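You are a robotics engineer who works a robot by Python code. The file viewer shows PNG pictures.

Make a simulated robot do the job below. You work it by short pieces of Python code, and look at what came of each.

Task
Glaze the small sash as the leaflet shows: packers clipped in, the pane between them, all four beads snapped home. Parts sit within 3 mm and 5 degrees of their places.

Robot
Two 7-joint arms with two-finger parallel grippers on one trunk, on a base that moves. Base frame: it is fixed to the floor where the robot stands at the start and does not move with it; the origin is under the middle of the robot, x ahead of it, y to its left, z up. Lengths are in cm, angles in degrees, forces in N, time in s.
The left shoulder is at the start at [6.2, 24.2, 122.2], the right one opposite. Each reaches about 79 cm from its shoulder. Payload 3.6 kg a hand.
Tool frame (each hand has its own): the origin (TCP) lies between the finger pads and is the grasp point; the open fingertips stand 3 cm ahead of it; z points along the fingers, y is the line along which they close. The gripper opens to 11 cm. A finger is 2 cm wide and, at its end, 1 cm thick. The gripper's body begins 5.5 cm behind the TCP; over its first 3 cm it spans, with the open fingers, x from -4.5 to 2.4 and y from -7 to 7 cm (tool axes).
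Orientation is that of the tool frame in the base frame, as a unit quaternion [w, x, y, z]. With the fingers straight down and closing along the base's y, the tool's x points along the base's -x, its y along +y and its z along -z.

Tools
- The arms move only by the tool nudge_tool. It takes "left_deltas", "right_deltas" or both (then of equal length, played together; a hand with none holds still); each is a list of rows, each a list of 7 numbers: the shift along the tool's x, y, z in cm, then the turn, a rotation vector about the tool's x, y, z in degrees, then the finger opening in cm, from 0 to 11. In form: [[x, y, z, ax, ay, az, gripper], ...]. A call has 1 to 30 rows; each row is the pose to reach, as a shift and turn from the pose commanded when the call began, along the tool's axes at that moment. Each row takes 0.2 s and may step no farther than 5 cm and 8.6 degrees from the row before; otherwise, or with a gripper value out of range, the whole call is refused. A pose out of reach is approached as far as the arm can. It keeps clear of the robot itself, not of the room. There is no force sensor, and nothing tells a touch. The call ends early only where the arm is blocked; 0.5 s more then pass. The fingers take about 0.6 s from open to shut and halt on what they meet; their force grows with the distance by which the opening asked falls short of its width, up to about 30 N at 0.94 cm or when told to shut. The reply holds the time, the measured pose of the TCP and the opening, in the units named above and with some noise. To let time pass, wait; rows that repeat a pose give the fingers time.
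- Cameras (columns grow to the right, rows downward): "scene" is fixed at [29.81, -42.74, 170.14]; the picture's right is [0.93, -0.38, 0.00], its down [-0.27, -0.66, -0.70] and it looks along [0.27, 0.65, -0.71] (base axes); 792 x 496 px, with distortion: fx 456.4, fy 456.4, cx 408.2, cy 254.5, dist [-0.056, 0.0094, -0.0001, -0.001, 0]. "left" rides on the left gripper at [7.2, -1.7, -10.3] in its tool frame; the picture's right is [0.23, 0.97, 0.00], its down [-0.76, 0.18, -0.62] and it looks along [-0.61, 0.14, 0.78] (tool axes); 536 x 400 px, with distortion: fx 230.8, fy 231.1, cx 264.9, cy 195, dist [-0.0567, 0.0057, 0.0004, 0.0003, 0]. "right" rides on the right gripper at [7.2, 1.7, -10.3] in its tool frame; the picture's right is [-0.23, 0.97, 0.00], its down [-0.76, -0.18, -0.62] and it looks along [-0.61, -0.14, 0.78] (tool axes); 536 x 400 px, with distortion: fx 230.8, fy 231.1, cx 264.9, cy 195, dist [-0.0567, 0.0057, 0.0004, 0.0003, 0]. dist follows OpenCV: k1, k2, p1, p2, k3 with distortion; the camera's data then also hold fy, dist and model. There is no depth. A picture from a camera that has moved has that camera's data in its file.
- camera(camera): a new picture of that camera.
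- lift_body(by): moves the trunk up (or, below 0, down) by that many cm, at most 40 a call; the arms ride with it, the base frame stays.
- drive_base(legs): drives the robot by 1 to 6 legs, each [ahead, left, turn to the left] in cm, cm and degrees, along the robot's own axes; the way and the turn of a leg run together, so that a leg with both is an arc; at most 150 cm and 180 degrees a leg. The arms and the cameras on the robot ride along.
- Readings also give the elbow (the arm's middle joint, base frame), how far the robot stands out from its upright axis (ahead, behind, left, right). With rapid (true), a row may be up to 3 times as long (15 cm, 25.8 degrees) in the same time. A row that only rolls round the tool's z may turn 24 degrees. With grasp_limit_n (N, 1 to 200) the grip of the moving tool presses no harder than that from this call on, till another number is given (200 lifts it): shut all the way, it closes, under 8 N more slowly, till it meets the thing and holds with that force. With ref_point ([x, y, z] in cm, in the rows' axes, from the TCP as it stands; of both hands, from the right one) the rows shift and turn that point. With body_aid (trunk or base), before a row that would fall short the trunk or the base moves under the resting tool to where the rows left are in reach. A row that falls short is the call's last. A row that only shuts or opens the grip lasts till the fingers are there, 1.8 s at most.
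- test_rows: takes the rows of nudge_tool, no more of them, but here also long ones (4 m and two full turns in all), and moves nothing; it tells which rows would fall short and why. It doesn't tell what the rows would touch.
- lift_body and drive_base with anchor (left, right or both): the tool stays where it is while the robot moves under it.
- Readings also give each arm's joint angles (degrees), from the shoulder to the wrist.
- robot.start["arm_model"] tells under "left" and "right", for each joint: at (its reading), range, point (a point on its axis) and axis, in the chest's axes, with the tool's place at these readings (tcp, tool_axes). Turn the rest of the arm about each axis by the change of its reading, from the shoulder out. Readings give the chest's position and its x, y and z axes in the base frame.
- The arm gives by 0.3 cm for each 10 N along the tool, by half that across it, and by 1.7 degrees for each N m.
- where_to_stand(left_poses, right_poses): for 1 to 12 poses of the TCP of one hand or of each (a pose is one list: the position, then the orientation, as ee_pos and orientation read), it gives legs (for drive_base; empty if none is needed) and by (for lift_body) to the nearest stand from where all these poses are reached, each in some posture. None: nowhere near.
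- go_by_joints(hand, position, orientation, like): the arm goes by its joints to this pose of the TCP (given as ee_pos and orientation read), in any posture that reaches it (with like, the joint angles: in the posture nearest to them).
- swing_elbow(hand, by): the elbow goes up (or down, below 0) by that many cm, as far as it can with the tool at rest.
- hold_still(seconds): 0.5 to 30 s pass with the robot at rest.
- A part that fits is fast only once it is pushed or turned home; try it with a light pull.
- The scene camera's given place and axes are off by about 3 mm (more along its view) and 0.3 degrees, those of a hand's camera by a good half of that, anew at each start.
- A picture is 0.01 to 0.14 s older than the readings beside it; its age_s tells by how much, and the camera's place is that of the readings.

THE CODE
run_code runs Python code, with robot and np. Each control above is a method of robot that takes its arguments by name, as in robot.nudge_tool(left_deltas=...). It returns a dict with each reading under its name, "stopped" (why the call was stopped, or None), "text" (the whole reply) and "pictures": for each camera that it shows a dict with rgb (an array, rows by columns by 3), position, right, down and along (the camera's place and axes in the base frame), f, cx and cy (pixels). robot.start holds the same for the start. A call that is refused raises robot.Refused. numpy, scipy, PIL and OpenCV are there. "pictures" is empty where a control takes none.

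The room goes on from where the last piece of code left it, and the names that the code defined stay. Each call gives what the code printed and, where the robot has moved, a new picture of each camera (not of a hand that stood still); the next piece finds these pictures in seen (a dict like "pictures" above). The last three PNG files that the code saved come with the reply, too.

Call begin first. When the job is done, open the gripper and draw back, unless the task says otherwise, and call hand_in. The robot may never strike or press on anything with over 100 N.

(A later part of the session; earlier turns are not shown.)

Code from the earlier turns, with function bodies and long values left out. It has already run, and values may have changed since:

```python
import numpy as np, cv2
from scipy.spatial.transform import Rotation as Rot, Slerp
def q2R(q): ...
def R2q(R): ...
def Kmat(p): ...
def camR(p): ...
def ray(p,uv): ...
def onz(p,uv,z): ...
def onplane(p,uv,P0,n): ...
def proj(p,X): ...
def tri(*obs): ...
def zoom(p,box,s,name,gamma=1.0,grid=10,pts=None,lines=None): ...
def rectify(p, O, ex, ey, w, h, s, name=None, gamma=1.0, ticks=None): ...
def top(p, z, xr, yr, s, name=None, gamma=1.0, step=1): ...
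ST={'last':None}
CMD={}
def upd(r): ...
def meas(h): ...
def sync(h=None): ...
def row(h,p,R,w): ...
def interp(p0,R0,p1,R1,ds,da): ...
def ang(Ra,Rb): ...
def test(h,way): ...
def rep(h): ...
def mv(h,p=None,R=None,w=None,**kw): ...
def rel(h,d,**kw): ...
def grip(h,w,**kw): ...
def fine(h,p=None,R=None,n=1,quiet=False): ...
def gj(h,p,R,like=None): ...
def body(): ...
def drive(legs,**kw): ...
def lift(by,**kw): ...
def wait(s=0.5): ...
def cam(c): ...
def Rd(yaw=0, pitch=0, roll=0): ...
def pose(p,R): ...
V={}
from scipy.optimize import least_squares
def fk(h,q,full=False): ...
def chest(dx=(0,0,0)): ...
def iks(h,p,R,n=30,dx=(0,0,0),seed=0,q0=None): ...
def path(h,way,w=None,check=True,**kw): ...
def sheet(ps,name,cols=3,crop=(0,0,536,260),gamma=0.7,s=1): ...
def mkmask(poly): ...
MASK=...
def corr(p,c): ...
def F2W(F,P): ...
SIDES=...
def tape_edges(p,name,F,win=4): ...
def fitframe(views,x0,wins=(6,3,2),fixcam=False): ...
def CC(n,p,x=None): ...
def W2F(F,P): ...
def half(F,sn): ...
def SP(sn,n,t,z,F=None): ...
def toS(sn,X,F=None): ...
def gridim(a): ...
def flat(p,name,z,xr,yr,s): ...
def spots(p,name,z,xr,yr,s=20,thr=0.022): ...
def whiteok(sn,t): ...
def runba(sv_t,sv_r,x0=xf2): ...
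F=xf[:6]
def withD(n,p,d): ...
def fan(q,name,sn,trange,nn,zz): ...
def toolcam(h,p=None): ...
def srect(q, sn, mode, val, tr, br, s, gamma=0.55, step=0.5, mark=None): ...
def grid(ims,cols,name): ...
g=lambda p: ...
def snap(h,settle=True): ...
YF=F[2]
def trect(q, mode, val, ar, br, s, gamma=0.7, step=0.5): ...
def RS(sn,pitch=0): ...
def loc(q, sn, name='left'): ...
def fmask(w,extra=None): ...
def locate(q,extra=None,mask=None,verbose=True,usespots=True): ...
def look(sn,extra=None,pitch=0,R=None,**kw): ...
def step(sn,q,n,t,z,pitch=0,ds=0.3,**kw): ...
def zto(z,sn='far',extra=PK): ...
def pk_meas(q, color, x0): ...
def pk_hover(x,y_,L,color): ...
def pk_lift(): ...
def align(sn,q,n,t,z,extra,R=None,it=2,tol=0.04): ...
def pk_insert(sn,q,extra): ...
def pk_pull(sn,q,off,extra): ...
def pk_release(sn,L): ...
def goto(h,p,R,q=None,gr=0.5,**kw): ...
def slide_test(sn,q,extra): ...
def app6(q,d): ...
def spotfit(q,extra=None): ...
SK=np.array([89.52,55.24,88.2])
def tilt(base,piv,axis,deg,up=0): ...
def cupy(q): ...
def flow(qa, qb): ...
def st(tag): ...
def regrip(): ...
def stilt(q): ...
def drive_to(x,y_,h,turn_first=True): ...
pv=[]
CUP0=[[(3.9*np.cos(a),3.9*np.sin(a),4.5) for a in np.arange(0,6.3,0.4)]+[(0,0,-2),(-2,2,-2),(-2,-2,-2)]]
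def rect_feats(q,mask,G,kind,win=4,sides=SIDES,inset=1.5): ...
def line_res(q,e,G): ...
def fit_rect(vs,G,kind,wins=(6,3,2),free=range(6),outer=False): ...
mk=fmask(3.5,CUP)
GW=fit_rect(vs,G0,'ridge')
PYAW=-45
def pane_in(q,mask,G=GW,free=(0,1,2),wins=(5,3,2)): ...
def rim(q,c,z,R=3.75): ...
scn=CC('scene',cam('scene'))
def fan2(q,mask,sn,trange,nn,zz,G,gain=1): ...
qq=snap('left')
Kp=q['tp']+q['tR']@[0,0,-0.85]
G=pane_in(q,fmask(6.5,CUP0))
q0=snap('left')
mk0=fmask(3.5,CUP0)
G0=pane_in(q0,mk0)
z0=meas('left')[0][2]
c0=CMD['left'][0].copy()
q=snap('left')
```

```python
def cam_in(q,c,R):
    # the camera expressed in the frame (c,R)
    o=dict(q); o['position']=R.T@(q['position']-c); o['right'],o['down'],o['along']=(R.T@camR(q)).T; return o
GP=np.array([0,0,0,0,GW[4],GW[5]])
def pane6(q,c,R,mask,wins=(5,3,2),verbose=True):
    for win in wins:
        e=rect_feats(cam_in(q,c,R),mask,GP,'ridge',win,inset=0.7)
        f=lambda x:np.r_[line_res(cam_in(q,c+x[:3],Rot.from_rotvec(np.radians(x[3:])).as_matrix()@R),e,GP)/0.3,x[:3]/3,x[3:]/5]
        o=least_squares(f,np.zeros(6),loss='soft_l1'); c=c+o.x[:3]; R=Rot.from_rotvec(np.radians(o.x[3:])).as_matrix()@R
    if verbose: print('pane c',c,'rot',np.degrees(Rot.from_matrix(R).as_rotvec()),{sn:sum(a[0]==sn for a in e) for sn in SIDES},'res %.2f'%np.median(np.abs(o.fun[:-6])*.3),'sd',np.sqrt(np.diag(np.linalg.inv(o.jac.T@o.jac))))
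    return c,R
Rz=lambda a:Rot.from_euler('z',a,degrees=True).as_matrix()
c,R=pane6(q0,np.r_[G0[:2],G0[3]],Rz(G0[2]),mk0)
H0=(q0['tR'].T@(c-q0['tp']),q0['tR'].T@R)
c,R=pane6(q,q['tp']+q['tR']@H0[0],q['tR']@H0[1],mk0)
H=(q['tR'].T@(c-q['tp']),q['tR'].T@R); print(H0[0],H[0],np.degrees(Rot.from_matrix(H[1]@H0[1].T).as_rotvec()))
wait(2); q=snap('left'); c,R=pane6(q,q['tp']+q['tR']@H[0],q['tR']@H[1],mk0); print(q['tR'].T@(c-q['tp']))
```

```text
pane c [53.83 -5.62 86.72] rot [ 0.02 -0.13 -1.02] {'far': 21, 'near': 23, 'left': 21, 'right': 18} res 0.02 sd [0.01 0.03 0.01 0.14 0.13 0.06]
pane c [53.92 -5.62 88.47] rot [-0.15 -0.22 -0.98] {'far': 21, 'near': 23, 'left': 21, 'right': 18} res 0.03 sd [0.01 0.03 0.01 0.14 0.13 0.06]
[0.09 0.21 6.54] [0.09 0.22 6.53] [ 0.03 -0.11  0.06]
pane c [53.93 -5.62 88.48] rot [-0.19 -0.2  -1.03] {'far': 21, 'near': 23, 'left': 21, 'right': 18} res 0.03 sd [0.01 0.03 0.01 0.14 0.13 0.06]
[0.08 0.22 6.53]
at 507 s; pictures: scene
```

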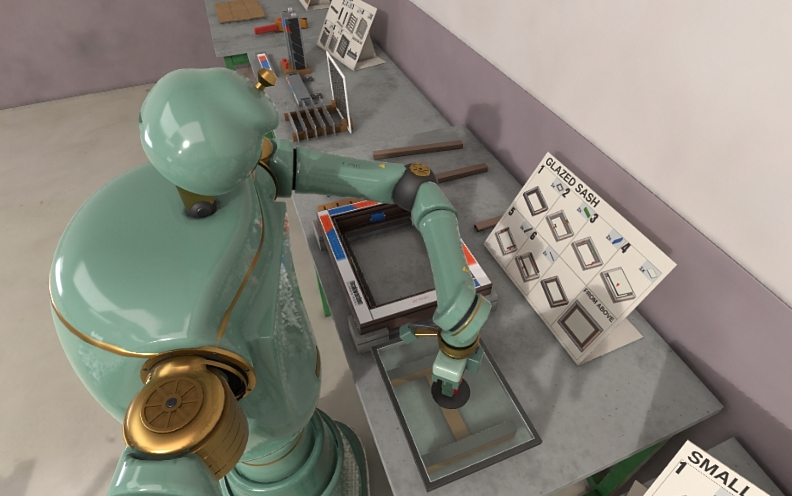

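```python
def smooth(h,p1,R1=None,v=1.2,**kw):
    p0,R0=CMD[h]; p1=np.array(p1,float); R1=R0 if R1 is None else R1
    t=test(h,[(p1,R1)])
    if not t.startswith('every'): raise RuntimeError(t)
    rv=Rot.from_matrix(R0.T@R1).as_rotvec(); n=int(max(3,np.ceil(1.5*np.linalg.norm(p1-p0)/v),np.ceil(1.5*np.degrees(np.linalg.norm(rv))/4)))
    s=np.arange(1,n+1)/n; s=s*s*(3-2*s)
    return path(h,[(p0+(p1-p0)*a,R0@Rot.from_rotvec(rv*a).as_matrix()) for a in s],check=False,ds=5,da=8.5,**kw)
FC=np.array([F[0],F[1]-0.04])
Rcar=Rz(YF+1.02)@CMD['left'][1]; offp=c-CMD['left'][0]; print(offp)
smooth('left',CMD['left'][0]+[0,0,8],v=1.0)
smooth('left',np.r_[FC,96.5]-offp,Rcar,v=2.0)
smooth('left',np.r_[FC,93.3]-offp,Rcar,v=0.8)
q=snap('left'); c,R=pane6(q,q['tp']+q['tR']@H[0],q['tR']@H[1],mk0); print(q['tR'].T@(c-q['tp']),FC,YF)
top(q,90.9,(40,78),(10,58),26,'a.png',0.8,2)
```

```text
[ 0.09  0.32 -6.6 ]
left t 509.8 pos [ 53.89  -5.89 103.  ] err [ 0.05  0.04 -0.08] rot err [-0.06  0.15  0.08] w 3.45 elb [58.65, 22.51, 122.28] q [93.3, 3.8, -89.9, 94.2, 122.7, -109.5, 95.7]
left t 517.2 pos [ 58.52  33.98 103.06] err [ 0.13  0.06 -0.04] rot err [-0.06  0.15 -0.09] w 3.45 elb [44.06, 59.06, 122.89] q [87.4, 81.1, -84.0, 131.9, 122.1, -108.1, 55.3]
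left t 519.1 pos [58.42 34.02 99.91] err [0.03 0.1  0.01] rot err [-0.17  0.19 -0.09] w 3.45 elb [43.88, 58.8, 121.84] q [82.5, 80.8, -85.8, 131.4, 114.2, -102.0, 52.5]
pane c [58.55 34.26 93.36] rot [-0.32 -0.31 -1.26] {'far': 21, 'near': 23, 'left': 22, 'right': 18} res 0.02 sd [0.01 0.03 0.01 0.14 0.13 0.06]
[0.05 0.22 6.53] [58.48 34.24] -0.8524180299971378
at 520 s; pictures: scene, left, a.png
```

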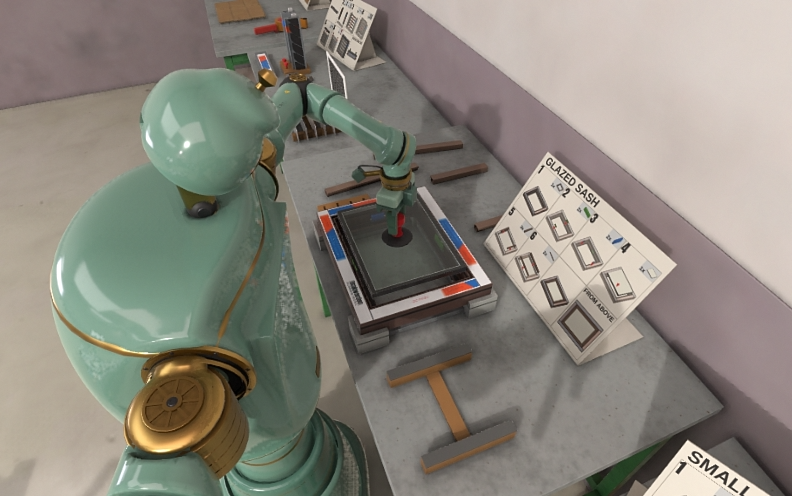

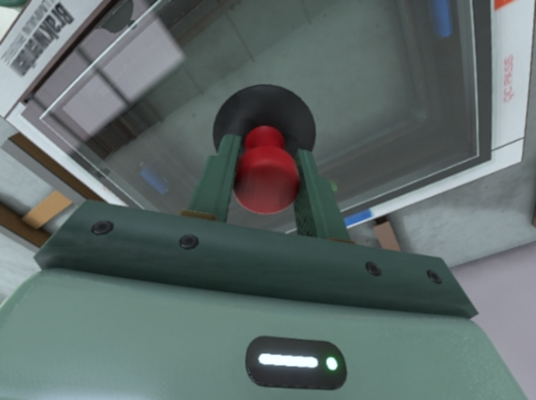

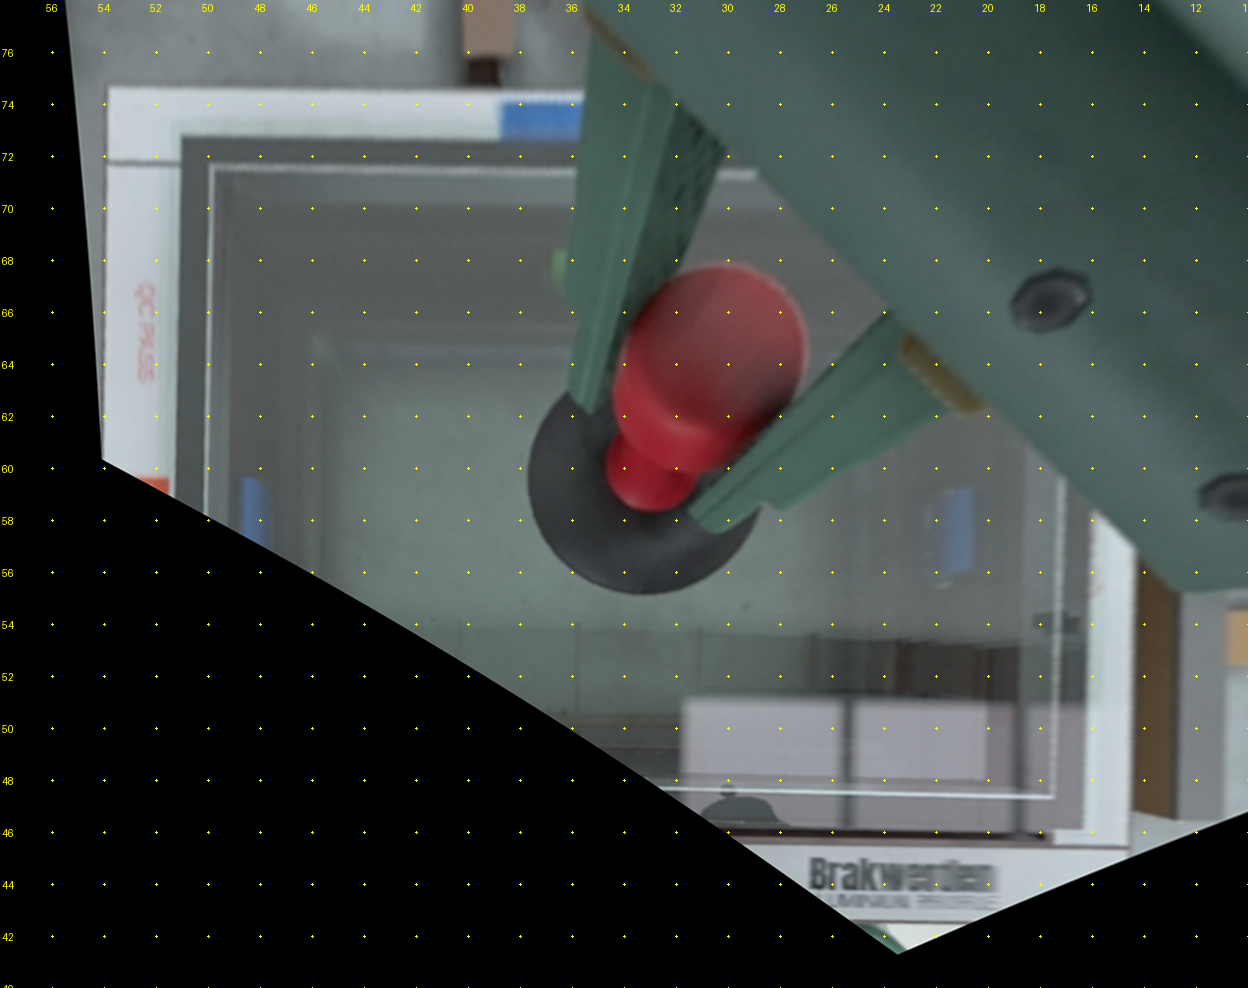

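```python
def pane_goto(q,c,R,ct,Rt,gr=0.7,v=0.5,quiet=True):
    cp,cR=q['cmd']; dR=Rot.from_rotvec(gr*Rot.from_matrix(Rt@R.T).as_rotvec()).as_matrix()
    return smooth('left',np.array(ct)+dR@(cp-c),dR@cR,v=v,quiet=quiet)
def frame6(q,mask,wins=(5,3,2),prior=True):
    c=np.array([F[0],F[1],F[3]]); R=Rz(YF); GT=np.array([0,0,0,0,F[4],F[5]]); c0,R0=c,R
    for win in wins:
        qi=cam_in(q,c,R); MASK['tmp']=mask
        e=[(s,u) for s,u in tape_edges(qi,'tmp',GT,win)]
        wt=np.array([1.0 if whiteok(s,toS(s,onz(qi,u,0),GT)[1]) else 0.4 for s,u in e])
        f=lambda x:np.r_[wt*line_res(cam_in(q,c0+x[:3],Rot.from_rotvec(np.radians(x[3:])).as_matrix()@R0),e,GT)/0.4,x[:3]/0.3,x[3:]/0.2]
        o=least_squares(f,np.zeros(6),loss='soft_l1'); c=c0+o.x[:3]; R=Rot.from_rotvec(np.radians(o.x[3:])).as_matrix()@R0
    print('frame d',o.x,{sn:sum(a[0]==sn for a in e) for sn in SIDES},'res %.2f'%np.median(np.abs(o.fun[:-6])*.4))
    return c,R
def pane_look():
    q=snap('left'); c,R=pane6(q,q['tp']+q['tR']@H[0],q['tR']@H[1],mk0,verbose=False); cf,Rf=frame6(q,mk0)
    rp=Rf.T@(c-cf); rr=np.degrees(Rot.from_matrix(Rf.T@R).as_rotvec())
    print('  pane in frame',rp+[0,0,F[3]],'rot',rr,'| in hand',q['tR'].T@(c-q['tp']),'| reading-cmd',meas('left')[0]-CMD['left'][0]); return q,c,R,cf,Rf
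pane_goto(q,c,R,np.r_[FC,92.8],Rz(YF))
q=snap('left'); c,R=pane6(q,q['tp']+q['tR']@H[0],q['tR']@H[1],mk0)
pane_goto(q,c,R,np.r_[FC,90.7],R)
q,c,R,cf,Rf=pane_look()
top(q,90.9,(40,78),(10,58),26,'a.png',0.8,2)
```

```text
pane c [58.49 34.16 92.73] rot [-0.08 -0.04 -0.96] {'far': 21, 'near': 23, 'left': 22, 'right': 18} res 0.02 sd [0.01 0.03 0.01 0.14 0.13 0.06]
frame d [-0.05 -0.06 -0.02 -0.06  0.08  0.05] {'far': 32, 'near': 19, 'left': 29, 'right': 20} res 0.04
  pane in frame [-0.02  0.05 90.76] rot [-0.05 -0.15 -0.2 ] | in hand [0.04 0.22 6.53] | reading-cmd [0.02 0.06 0.  ]
at 523 s; pictures: scene, left, a.png
```

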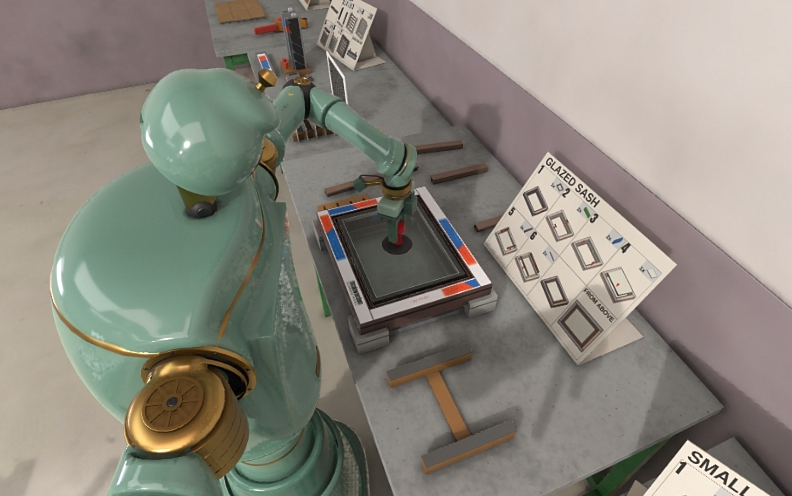

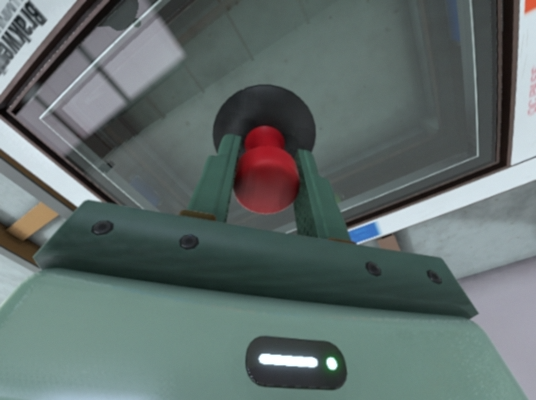

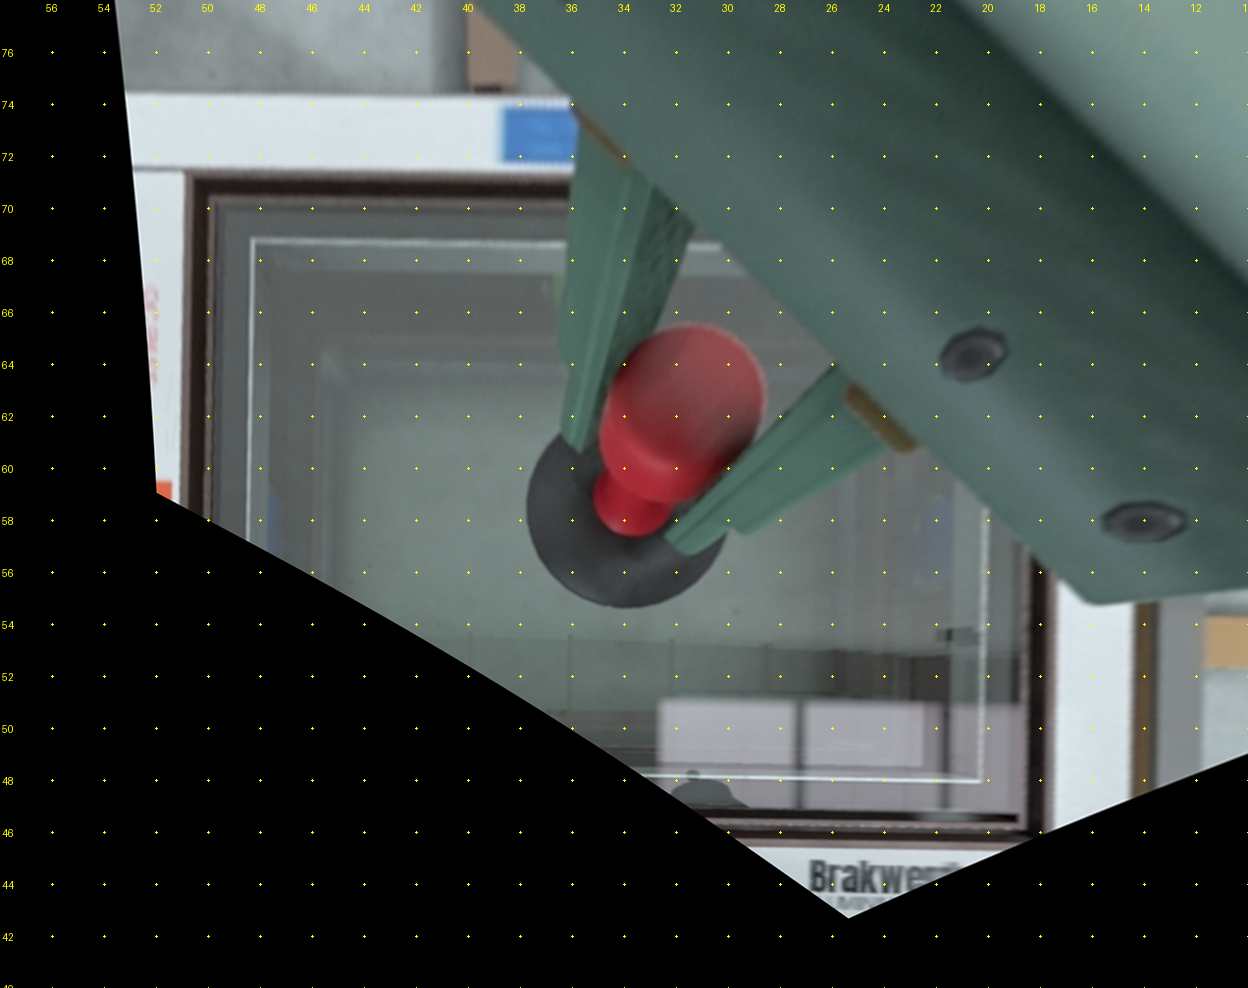

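```python
pane_goto(q,c,R,cf+Rf@[0,-0.02,90.4-F[3]],Rf)
q,c,R,cf,Rf=pane_look()
def pane_step(q,c,R,cf,Rf,z,xy=(0,-0.02),gain=0.6):
    rp=Rf.T@(c-cf); d=np.r_[gain*(np.array(xy)-rp[:2]),0]; d=Rf@d; d[2]=z-(rp[2]+F[3])
    mv('left',CMD['left'][0]+d,ds=0.12,quiet=True); return pane_look()
for z in (90.1,89.8,89.5):
    q,c,R,cf,Rf=pane_step(q,c,R,cf,Rf,z)
    rr=np.degrees(Rot.from_matrix(Rf.T@R).as_rotvec())
    if np.abs(rr[:2]).max()>0.5 or (Rf.T@(c-cf))[2]+F[3]-z>0.17: print('touch?'); break
```

```text
frame d [-0.06 -0.06  0.01 -0.08  0.09  0.18] {'far': 32, 'near': 17, 'left': 29, 'right': 18} res 0.04
  pane in frame [-0.   -0.06 90.37] rot [-0.05 -0.2  -0.22] | in hand [0.04 0.22 6.53] | reading-cmd [-0.14  0.06 -0.05]
frame d [-0.02 -0.04  0.02 -0.06  0.13  0.2 ] {'far': 32, 'near': 16, 'left': 22, 'right': 17} res 0.03
  pane in frame [ 0.05 -0.06 90.1 ] rot [-0.09 -0.2  -0.25] | in hand [0.04 0.22 6.53] | reading-cmd [-0.01  0.06 -0.01]
frame d [-0.03 -0.11  0.04 -0.06  0.09  0.08] {'far': 32, 'near': 15, 'left': 15, 'right': 15} res 0.03
  pane in frame [ 0.02 -0.02 89.83] rot [-0.1  -0.13 -0.31] | in hand [0.04 0.22 6.53] | reading-cmd [0.04 0.01 0.03]
frame d [-0.02 -0.04  0.03 -0.01  0.04  0.04] {'far': 32, 'near': 13, 'left': 8, 'right': 14} res 0.04
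  pane in frame [-0.03 -0.   89.51] rot [-0.11 -0.1  -0.36] | in hand [0.04 0.22 6.53] | reading-cmd [-0.05  0.11  0.01]
at 529 s; pictures: scene, left
```

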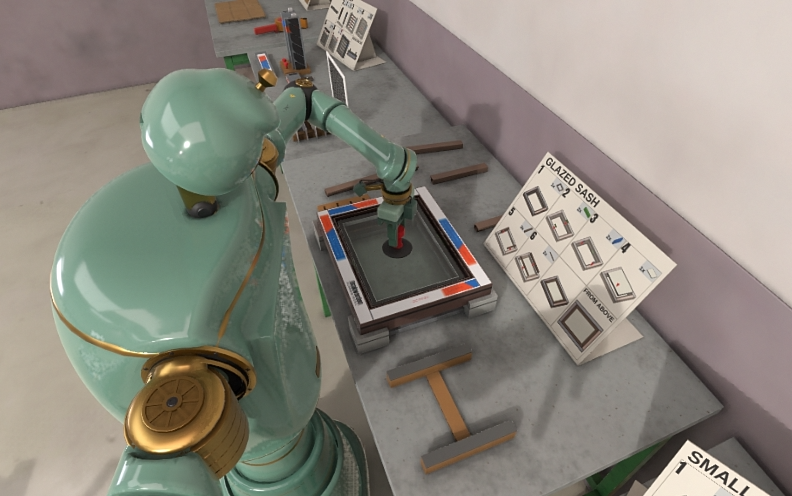

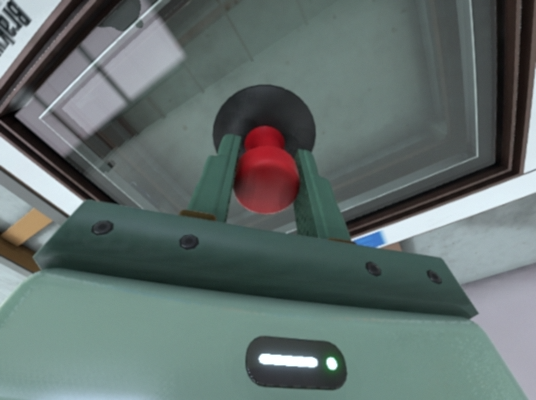

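```python
mv('left',CMD['left'][0]+[0,0,-0.3],Rz(0.25)@CMD['left'][1],ds=0.12,quiet=True); q,c,R,cf,Rf=pane_look()
zp=(Rf.T@(c-cf))[2]+F[3]
for k in range(7):
    mv('left',CMD['left'][0]+[0,0,-0.25],ds=0.1,quiet=True); q,c,R,cf,Rf=pane_look()
    z=(Rf.T@(c-cf))[2]+F[3]; rr=np.degrees(Rot.from_matrix(Rf.T@R).as_rotvec())
    if np.abs(rr[:2]).max()>0.6 or zp-z<0.1: print('touch'); break
    zp=z
```

```text
frame d [ 0.   -0.07  0.06  0.04  0.05  0.05] {'far': 32, 'near': 11, 'left': 3, 'right': 13} res 0.03
  pane in frame [-0.02 -0.03 89.19] rot [-0.14 -0.03  0.12] | in hand [0.03 0.22 6.54] | reading-cmd [0.03 0.04 0.07]
frame d [-0.05 -0.04  0.01  0.02  0.01 -0.03] {'far': 31, 'near': 9, 'left': 0, 'right': 11} res 0.03
  pane in frame [ 0.04  0.01 88.98] rot [-0.17 -0.    0.16] | in hand [0.03 0.22 6.54] | reading-cmd [-0.    0.16 -0.09]
frame d [-0.01 -0.05 -0.   -0.02  0.01  0.01] {'far': 30, 'near': 8, 'left': 0, 'right': 9} res 0.02
  pane in frame [ 0.    0.05 88.69] rot [-0.21 -0.07  0.14] | in hand [0.03 0.22 6.54] | reading-cmd [ 0.06  0.17 -0.04]
frame d [-0.11 -0.17 -0.02 -0.02  0.03  0.  ] {'far': 29, 'near': 8, 'left': 0, 'right': 8} res 0.03
  pane in frame [-0.05  0.   88.48] rot [-0.17 -0.03  0.15] | in hand [0.03 0.22 6.54] | reading-cmd [-0.08 -0.14 -0.01]
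frame d [-0.05 -0.12  0.03 -0.03  0.02  0.02] {'far': 29, 'near': 6, 'left': 0, 'right': 8} res 0.02
  pane in frame [-0.04  0.03 88.28] rot [0.19 0.12 0.12] | in hand [0.03 0.21 6.54] | reading-cmd [-0.    0.03  0.05]
frame d [-0.05 -0.13  0.03 -0.05  0.02  0.03] {'far': 29, 'near': 6, 'left': 0, 'right': 8} res 0.02
  pane in frame [-0.03  0.   88.28] rot [0.18 0.13 0.12] | in hand [0.03 0.21 6.54] | reading-cmd [-0.    0.01  0.3 ]
touch
at 537 s; pictures: scene, left
```

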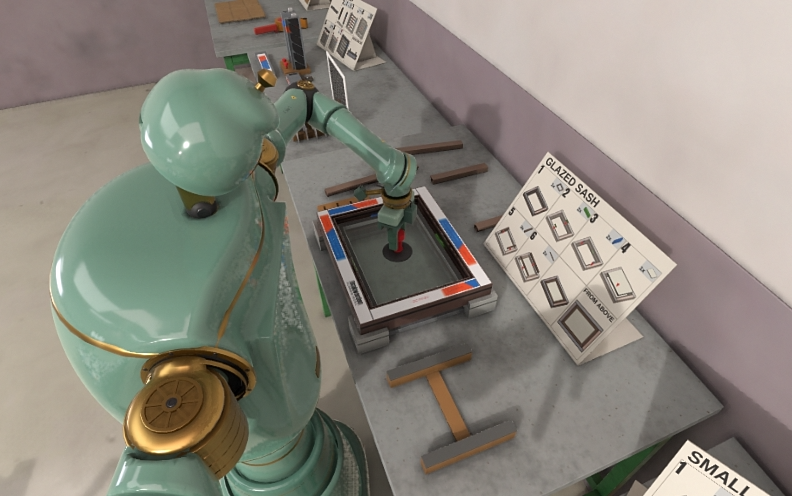

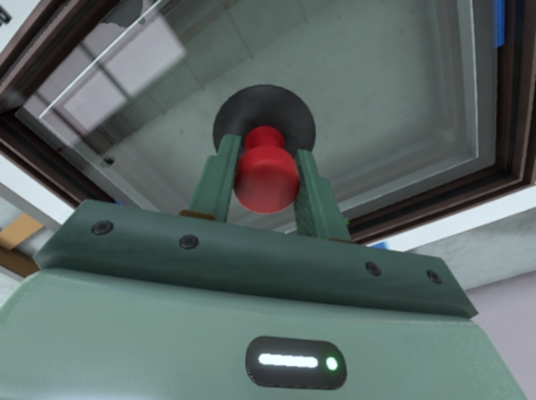

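```python
rel('left',(0,0,-0.5),ds=0.15,quiet=True); q,c,R,cf,Rf=pane_look()
rel('left',(0,0,0.35),ds=0.15,quiet=True); q,c,R,cf,Rf=pane_look()
tp_pane=q['tp'].copy(); print(tp_pane)
grip('left',6.5); wait(1.0); rep('left')
RP=Rd(YF)
mv('left',tp_pane,RP,ds=0.4,da=6)
q=snap('left'); print(q['tp'])
KT=tp_pane[2]+0.35
grid([trect(q,'z',q['tp'][2]-KT,(-4.5,4.5),(-3,6),80)],1,'a.png')
```

```text
frame d [ 0.   -0.12 -0.03 -0.07  0.02  0.04] {'far': 29, 'near': 6, 'left': 0, 'right': 8} res 0.03
  pane in frame [-0.04 -0.03 88.27] rot [0.23 0.09 0.14] | in hand [0.03 0.21 6.55] | reading-cmd [-0.01  0.01  0.81]
frame d [ 0.   -0.09 -0.03  0.    0.01 -0.  ] {'far': 29, 'near': 6, 'left': 0, 'right': 8} res 0.02
  pane in frame [-0.04 -0.05 88.26] rot [0.21 0.05 0.12] | in hand [0.04 0.21 6.54] | reading-cmd [-0.    0.01  0.45]
[58.37 33.93 94.77]
left t 541.5 pos [58.36 33.96 94.29] err [ 0.02  0.03 -0.07] rot err [ 0.02  0.06 -0.04] w 6.47 elb [44.82, 58.41, 120.35] q [74.7, 78.4, -88.5, 128.0, 102.6, -93.1, 49.8]
left t 542.5 pos [58.36 33.97 94.29] err [ 0.02  0.04 -0.07] rot err [-0.    0.31  0.11] w 6.47 elb [44.82, 58.41, 120.35] q [74.7, 78.4, -88.5, 128.0, 102.6, -93.1, 49.8]
left t 544.4 pos [58.4  34.08 94.74] err [ 0.03  0.15 -0.03] rot err [ 0.    0.11 -0.06] w 6.47 elb [44.6, 58.34, 120.34] q [74.9, 78.8, -87.9, 128.3, 103.1, -93.3, 93.0]
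[58.5  34.09 94.76]
at 545 s; pictures: scene, left, a.png
```

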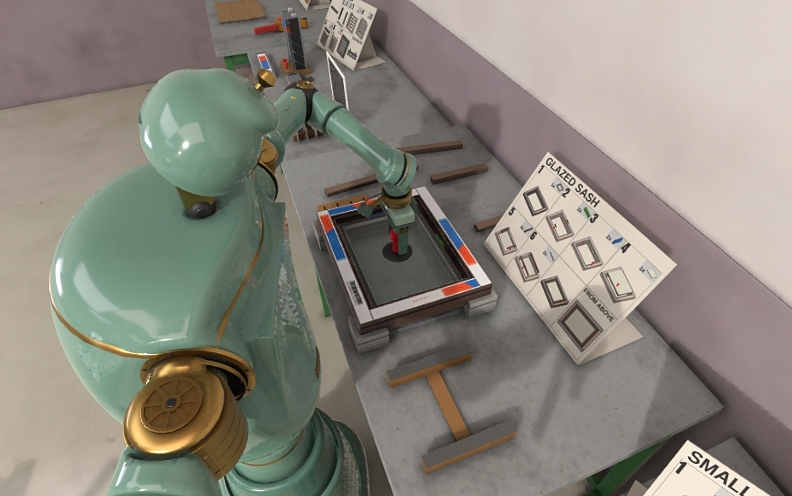

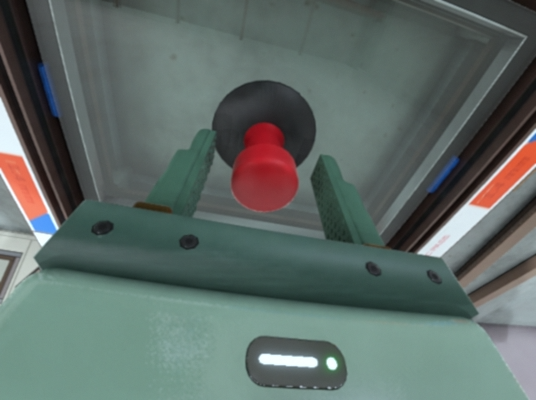

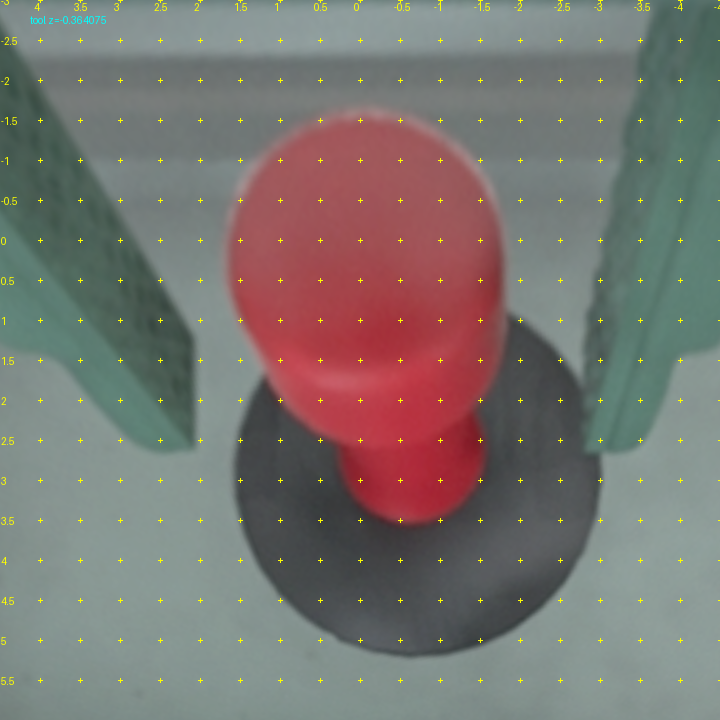

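```python
mv('left',CMD['left'][0]+q['tR']@[0.07,-0.07,0]+[0,0,KT-1.55-q['tp'][2]],ds=0.4,quiet=True)
grip('left',0,quiet=True); wait()
DP=CMD['left']; exx,eyy=RP[:,0],RP[:,1]; K2=DP[0]+[0,0,0.83]
p00=meas('left')[0]; e0=p00-DP[0]; print(e0)
q=snap('left'); cP,RPn=pane6(q,np.r_[F[0],F[1],88.27],Rz(YF),mk0)
free=False
for deg,d,up in ((6,0.35,0.15),(12,0.55,0.2),(16,0.72,0.3),(18,0.8,0.38),(20,0.88,0.48),(21.5,0.97,0.6),(23,1.07,0.72),(24.5,1.17,0.85),(26,1.27,1.0)):
    p,R=tilt(DP,K2,exx,deg,up); mv('left',p+d*eyy,R,ds=0.2,da=1.5,quiet=True)
    q=snap('left'); pm,Rm=meas('left'); e=pm-CMD['left'][0]-e0; lag=deg-np.degrees(Rot.from_matrix(Rm@DP[1].T).as_rotvec())@exx
    print(deg,'lag %.2f lat %.2f z %.2f'%(lag,e@eyy,e[2]),'w',q['w'],end='  '); c,R=pane6(q,cP,RPn,mk)
    if deg>17 and lag<0.5: free=True; break
    if c[2]-cP[2]>0.3: print('pane rises'); break
print(free)
```

```text
[ 0.17  0.07 -0.06]
pane c [58.39 34.39 88.29] rot [-0.63 -0.01 -0.75] {'far': 0, 'near': 9, 'left': 34, 'right': 27} res 0.02 sd [0.05 0.41 0.06 1.78 0.08 0.07]
6 lag 0.96 lat 0.02 z -0.01 w 3.39  pane c [58.32 34.29 88.25] rot [-0.1  -0.08 -0.79] {'far': 0, 'near': 7, 'left': 29, 'right': 29} res 0.03 sd [0.07 0.55 0.03 2.38 0.09 0.07]
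12 lag 1.56 lat -0.04 z -0.07 w 3.46  pane c [58.32 34.31 88.26] rot [-0.45 -0.12 -0.79] {'far': 3, 'near': 5, 'left': 22, 'right': 30} res 0.02 sd [0.02 0.06 0.01 0.25 0.1  0.09]
16 lag 1.75 lat -0.12 z -0.17 w 3.51  pane c [58.31 34.31 88.24] rot [-0.37 -0.1  -0.72] {'far': 8, 'near': 3, 'left': 18, 'right': 30} res 0.03 sd [0.03 0.07 0.01 0.33 0.12 0.11]
18 lag 2.26 lat 0.05 z -0.02 w 3.55  pane c [58.33 34.38 88.29] rot [-0.48 -0.13 -0.69] {'far': 8, 'near': 3, 'left': 18, 'right': 30} res 0.03 sd [0.03 0.08 0.01 0.35 0.12 0.11]
20 lag 2.51 lat 0.02 z -0.06 w 3.53  pane c [58.44 34.4  88.3 ] rot [-0.3  -0.1  -0.59] {'far': 8, 'near': 3, 'left': 16, 'right': 30} res 0.03 sd [0.03 0.09 0.02 0.41 0.14 0.13]
21.5 lag 2.86 lat 0.09 z -0.19 w 3.53  pane c [58.34 34.36 88.3 ] rot [-0.74 -0.06 -0.65] {'far': 8, 'near': 3, 'left': 16, 'right': 31} res 0.03 sd [0.03 0.09 0.02 0.42 0.13 0.13]
23 lag 3.19 lat -0.06 z 0.01 w 3.58  pane c [58.04 34.88 88.3 ] rot [-3.69 -1.44 -1.59] {'far': 7, 'near': 2, 'left': 17, 'right': 11} res 0.07 sd [0.14 0.3  0.11 1.1  0.61 0.49]
24.5 lag 0.15 lat -0.03 z 0.15 w 3.52  pane c [58.39 34.35 88.27] rot [-0.61 -0.14 -0.52] {'far': 5, 'near': 2, 'left': 14, 'right': 31} res 0.03 sd [0.04 0.12 0.03 0.57 0.16 0.16]
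True
at 558 s; pictures: scene, left
```

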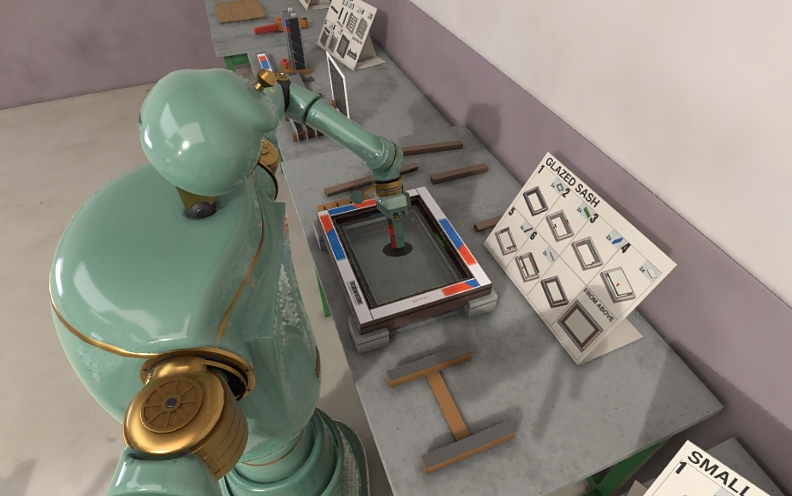

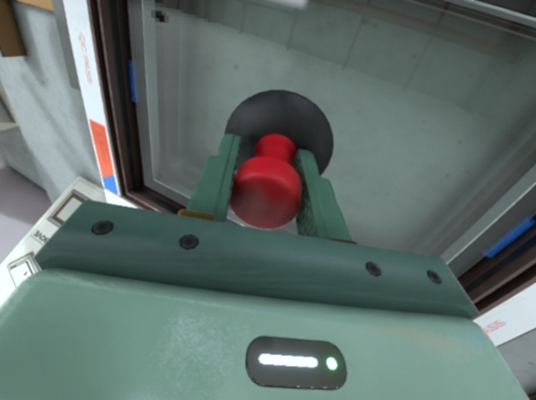

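```python
rel('left',(0,0,0.5),ds=0.15); q=snap('left'); pane6(q,cP,RPn,mk)
path('left',[(CMD['left'][0]+[0,0,3],None),((60,33,103),Rd(-45,0,6))],ds=1.5,da=6)
q=snap('left'); c,R=pane6(q,cP,RPn,mk); cf,Rf=frame6(q,mk)
print('pane in frame',Rf.T@(c-cf)+[0,0,F[3]],np.degrees(Rot.from_matrix(Rf.T@R).as_rotvec()))
top(q,88.7,(40,78),(10,58),26,'a.png',0.7,2)
```

```text
left t 559.6 pos [58.41 34.76 95.07] err [0.1  0.07 0.06] rot err [ 0.15  0.12 -0.23] w 3.52 elb [38.76, 61.36, 122.8] q [68.7, 90.8, -86.2, 123.2, 113.8, -62.4, 55.9]
pane c [58.46 34.3  88.23] rot [-0.54 -0.14 -0.51] {'far': 5, 'near': 3, 'left': 14, 'right': 31} res 0.03 sd [0.04 0.12 0.03 0.59 0.16 0.16]
left t 562.5 pos [ 59.97  32.99 103.18] err [-0.03 -0.01  0.18] rot err [ 0.07  0.08 -0.23] w 3.52 elb [45.01, 58.15, 122.03] q [83.7, 78.5, -79.8, 125.1, 126.9, -107.1, 50.2]
pane c [58.42 34.16 88.29] rot [ 0.17  0.01 -0.59] {'far': 22, 'near': 19, 'left': 18, 'right': 23} res 0.03 sd [0.03 0.04 0.01 0.28 0.23 0.08]
frame d [-0.08 -0.13  0.12 -0.02 -0.04  0.03] {'far': 37, 'near': 18, 'left': 25, 'right': 39} res 0.05
pane in frame [ 0.01  0.01 88.18] [0.19 0.06 0.23]
at 563 s; pictures: scene, left, a.png
```

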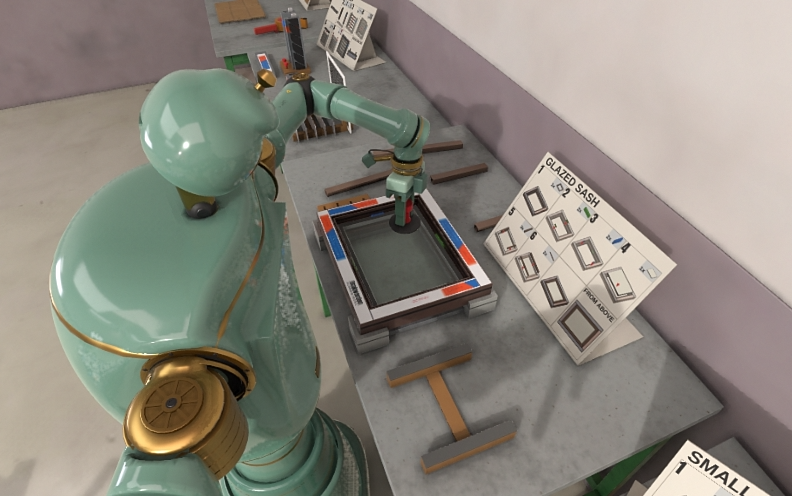

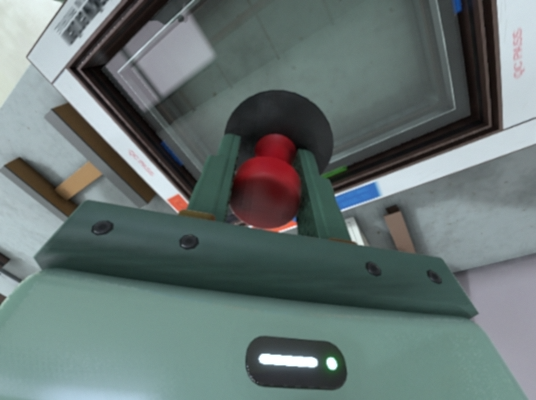

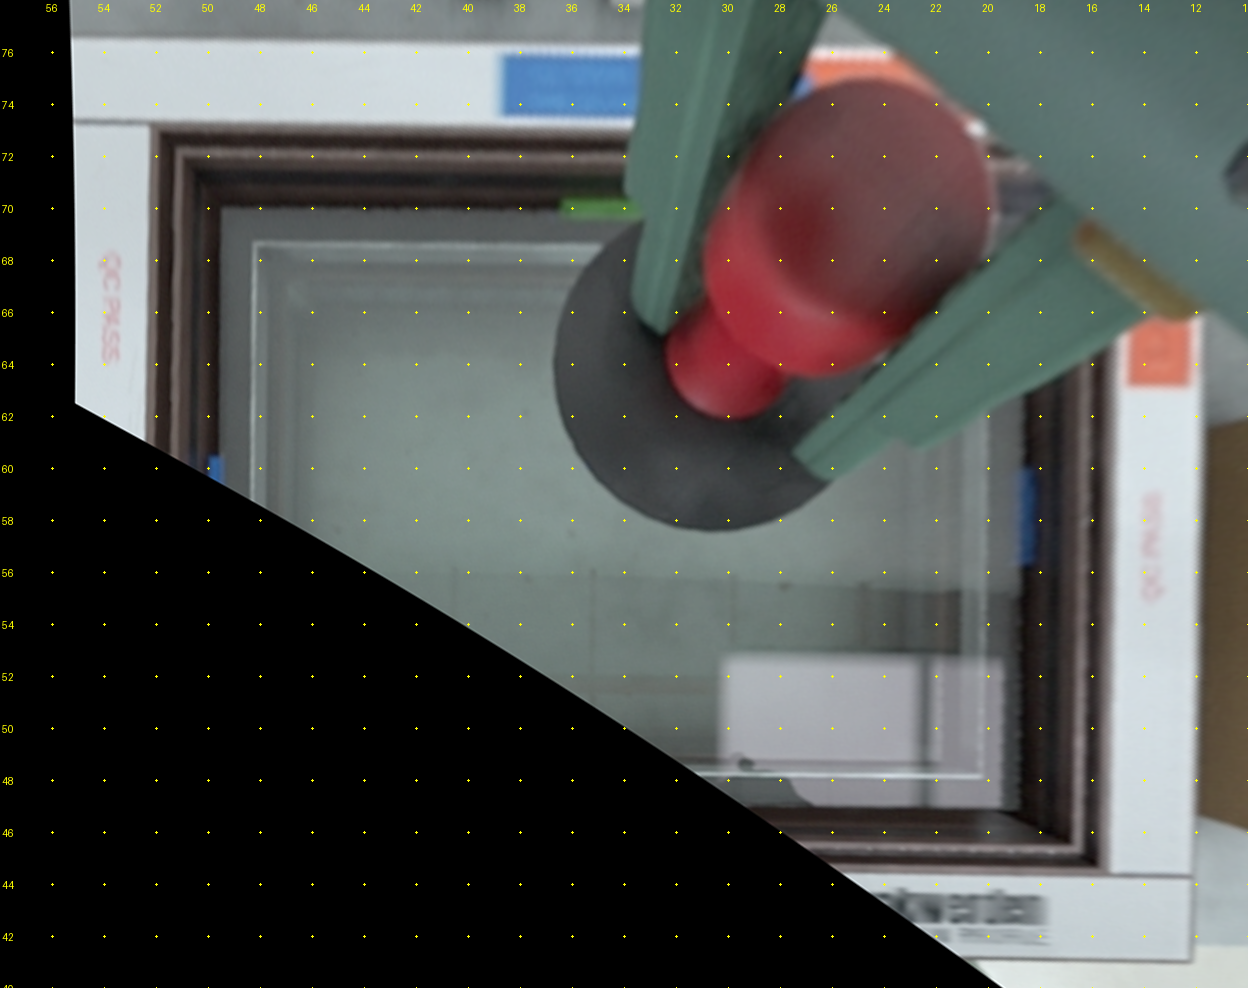

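```python
drive_to(20,40,-45)
Rback=Rd(-20,0,12.3); Kt=np.array([0,0,-0.75])
Kb=np.r_[SK[:2],87.45]
path('left',[(Kb+[-6,-4,14]-Rback@Kt,Rback),(Kb+[0,0,10]-Rback@Kt,Rback),(Kb+[0,0,1.5]-Rback@Kt,Rback)],ds=2.5)
for up in (1.0,0.7,0.5,0.3,0.1,-0.1):
    mv('left',Kb+[0,0,up]-Rback@Kt,ds=0.15,quiet=True); e=meas('left')[0]-CMD['left'][0]; print(up,e)
    if e[2]>0.2: break
```

```text
base [20.3, 40.28, -44.7] chest [22.91, 37.43, 123.84] [0.075, -0.0747, 0.9944] out [42.0, 30.2, 60.9, 61.7] travel [-35.1, 41.2]
left t 571.5 pos [89.69 55.2  88.24] err [0.22 0.11 0.02] rot err [ 0.27 -0.12 -0.04] w 3.52 elb [67.64, 70.13, 119.57] q [63.5, 80.9, -84.6, 69.4, 128.5, -72.2, 25.5]
1.0 [0.11 0.01 0.17]
0.7 [0.26 0.06 0.03]
0.5 [ 0.09  0.01 -0.06]
0.3 [ 0.23  0.11 -0.02]
0.1 [0.15 0.08 0.11]
-0.1 [ 0.2  -0.01  0.29]
at 576 s; pictures: scene, right, left
```

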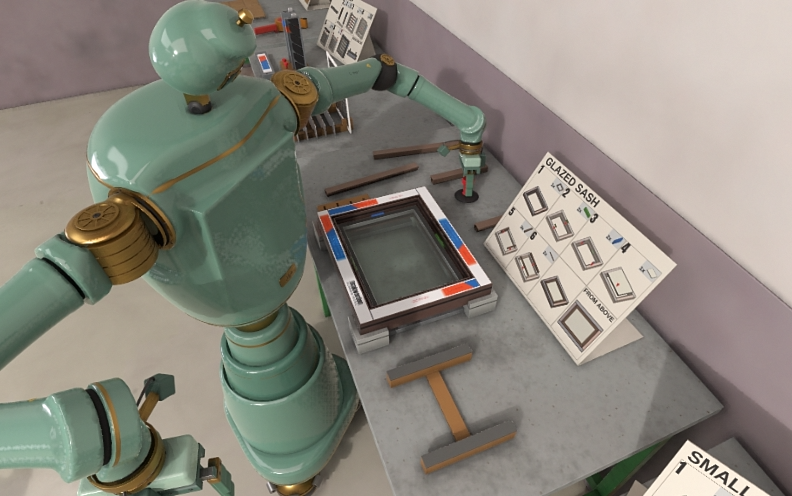

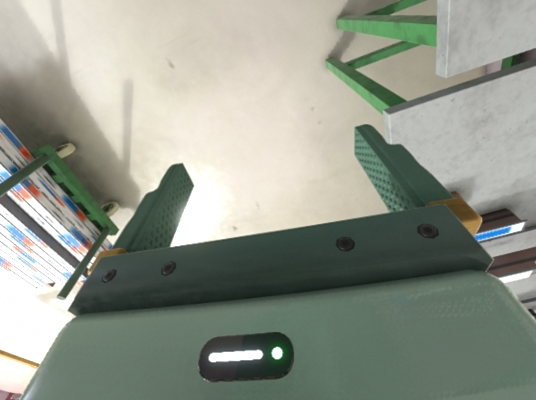

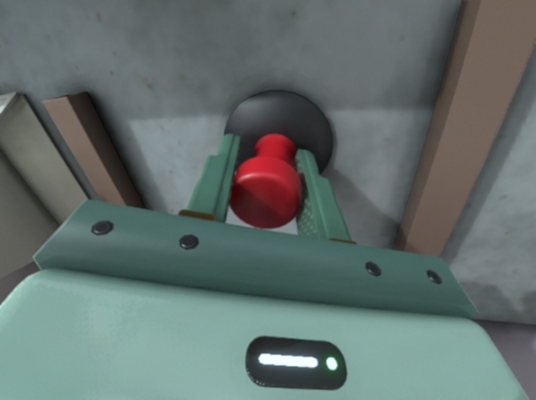

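```python
import inspect
grip('left',7.0)
wait(0.5)
p0_,R0_=CMD['left']
mv('left',p0_+[0,0,1.5],ds=0.5)
mv('left',p0_+[0,0,8],ds=1.5)
mv('left',[89.5,55.2,101],Rd(-20),ds=2)
grip('left',11)
```

```text
left t 576.9 pos [89.62 55.13 86.71] err [0.15 0.04 0.09] rot err [-0.05  0.05 -0.05] w 7.03 elb [67.55, 69.69, 119.12] q [64.4, 79.1, -88.8, 66.9, 130.1, -69.0, 22.4]
left t 578.3 pos [89.61 55.17 88.24] err [0.14 0.08 0.12] rot err [-0.07 -0.06 -0.03] w 7.03 elb [67.41, 70.16, 120.04] q [65.8, 80.6, -88.0, 68.9, 129.5, -71.2, 24.6]
left t 579.7 pos [89.47 55.25 94.82] err [0.   0.16 0.2 ] rot err [-0.07 -0.06 -0.03] w 7.03 elb [66.47, 71.73, 122.02] q [71.4, 85.9, -83.3, 75.7, 129.3, -82.6, 33.5]
left t 581.0 pos [ 89.58  55.31 101.02] err [0.08 0.11 0.02] rot err [-0.13 -0.09  0.08] w 7.03 elb [66.62, 72.21, 122.79] q [78.0, 87.0, -77.8, 84.1, 121.2, -101.5, 53.3]
left t 581.7 pos [ 89.61  55.29 100.97] err [ 0.11  0.09 -0.03] rot err [-0.11  0.02  0.08] w 11.0 elb [66.32, 71.89, 123.05] q [78.0, 86.9, -77.8, 84.0, 121.2, -101.5, 53.2]
at 582 s; pictures: scene, left
```

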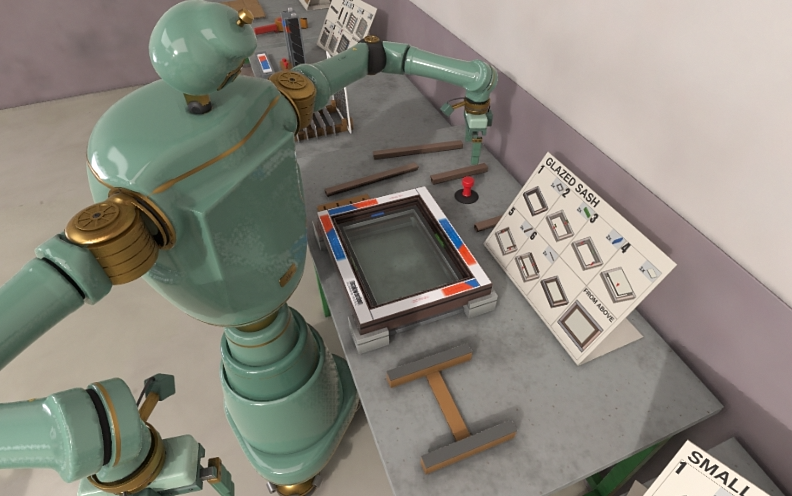

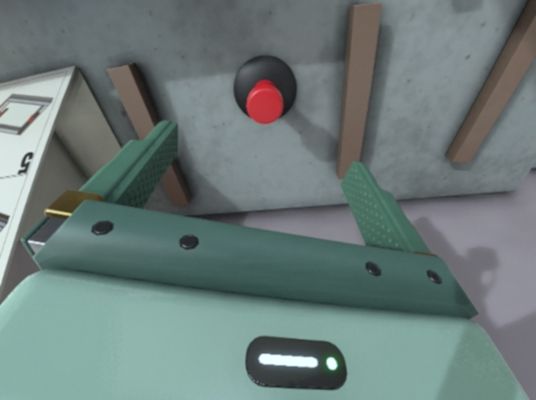

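```python
q=snap('left'); V['b0']=q
print(list(V.keys()))
a1=top(q,84,(78,108),(34,90),20,'a.png',gamma=0.7,step=2)
```

```text
['L1', 'R1', 'leaf0', 'leaf1', 'L2', 'f1', 'f2', 'f3', 'pane1', 't1', 't2', 't3', 'fr', 'ff', 'f4', 'g1', 'g1b', 'g1c', 'g1done', 'g2done', 'b1done', 'b2done', 's1', 's2', 'b0']
at 582 s; pictures: scene, a.png
```

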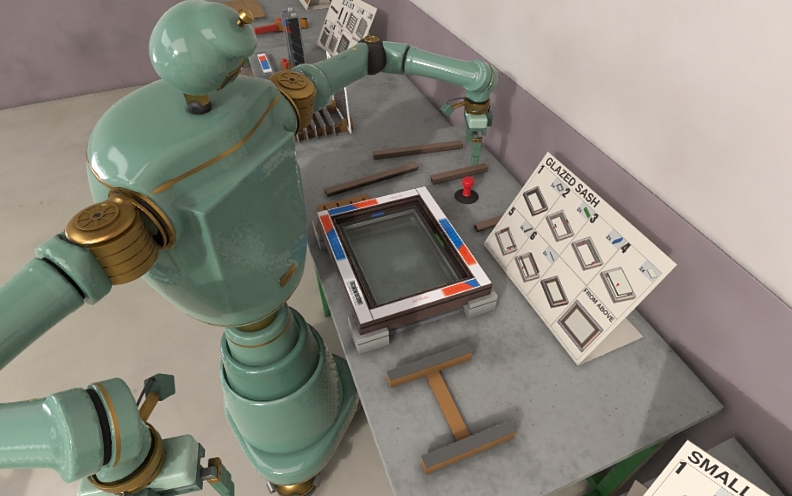

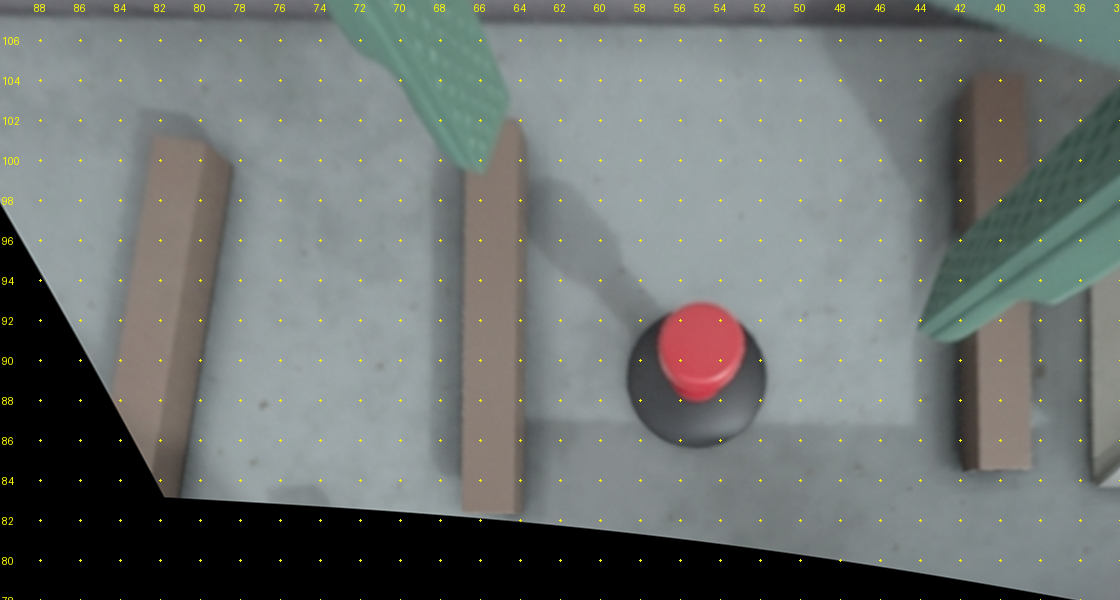

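```python
print(Rd(0,45)); print(Rd(-10,45))
print(ST['last']['robot x, y, heading'])
for yaw in (0,-10,-20):
  for pit in (30,45,-30,-45):
    print(yaw,pit,test('left',[(np.array([84,66,101.]),Rd(yaw,0)),(np.array([84,66,101.]),Rd(yaw,pit)),(np.array([84,66,92.]),Rd(yaw,pit))])[:200])
```

```text
[[-0.71  0.    0.71]
 [ 0.    1.    0.  ]
 [-0.71  0.   -0.71]]
[[-0.7   0.17  0.7 ]
 [ 0.12  0.98 -0.12]
 [-0.71  0.   -0.71]]
[20.3, 40.28, -44.7]
0 30 every row is in reach
0 45 every row is in reach
0 -30 every row is in reach
0 -45 left hand would fall short: row 2, 3 (row 2: joint 5 at its end (1 is at the shoulder); short by 0.1 cm and 11.0 degrees; another posture of the arm reaches the last pose; with body_aid the robot look
-10 30 every row is in reach
-10 45 every row is in reach
-10 -30 every row is in reach
-10 -45 left hand would fall short: row 2, 3 (row 2: joint 5 at its end (1 is at the shoulder); short by 0.0 cm and 9.0 degrees; another posture of the arm reaches the last pose; with body_aid the robot looks
-20 30 every row is in reach
-20 45 every row is in reach
-20 -30 every row is in reach
-20 -45 left hand would fall short: row 2 (row 2: joint 5 at its end (1 is at the shoulder); short by 0.0 cm and 7.0 degrees; another posture of the arm reaches the last pose; with body_aid the robot looks fo
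at 582 s; pictures: scene
```

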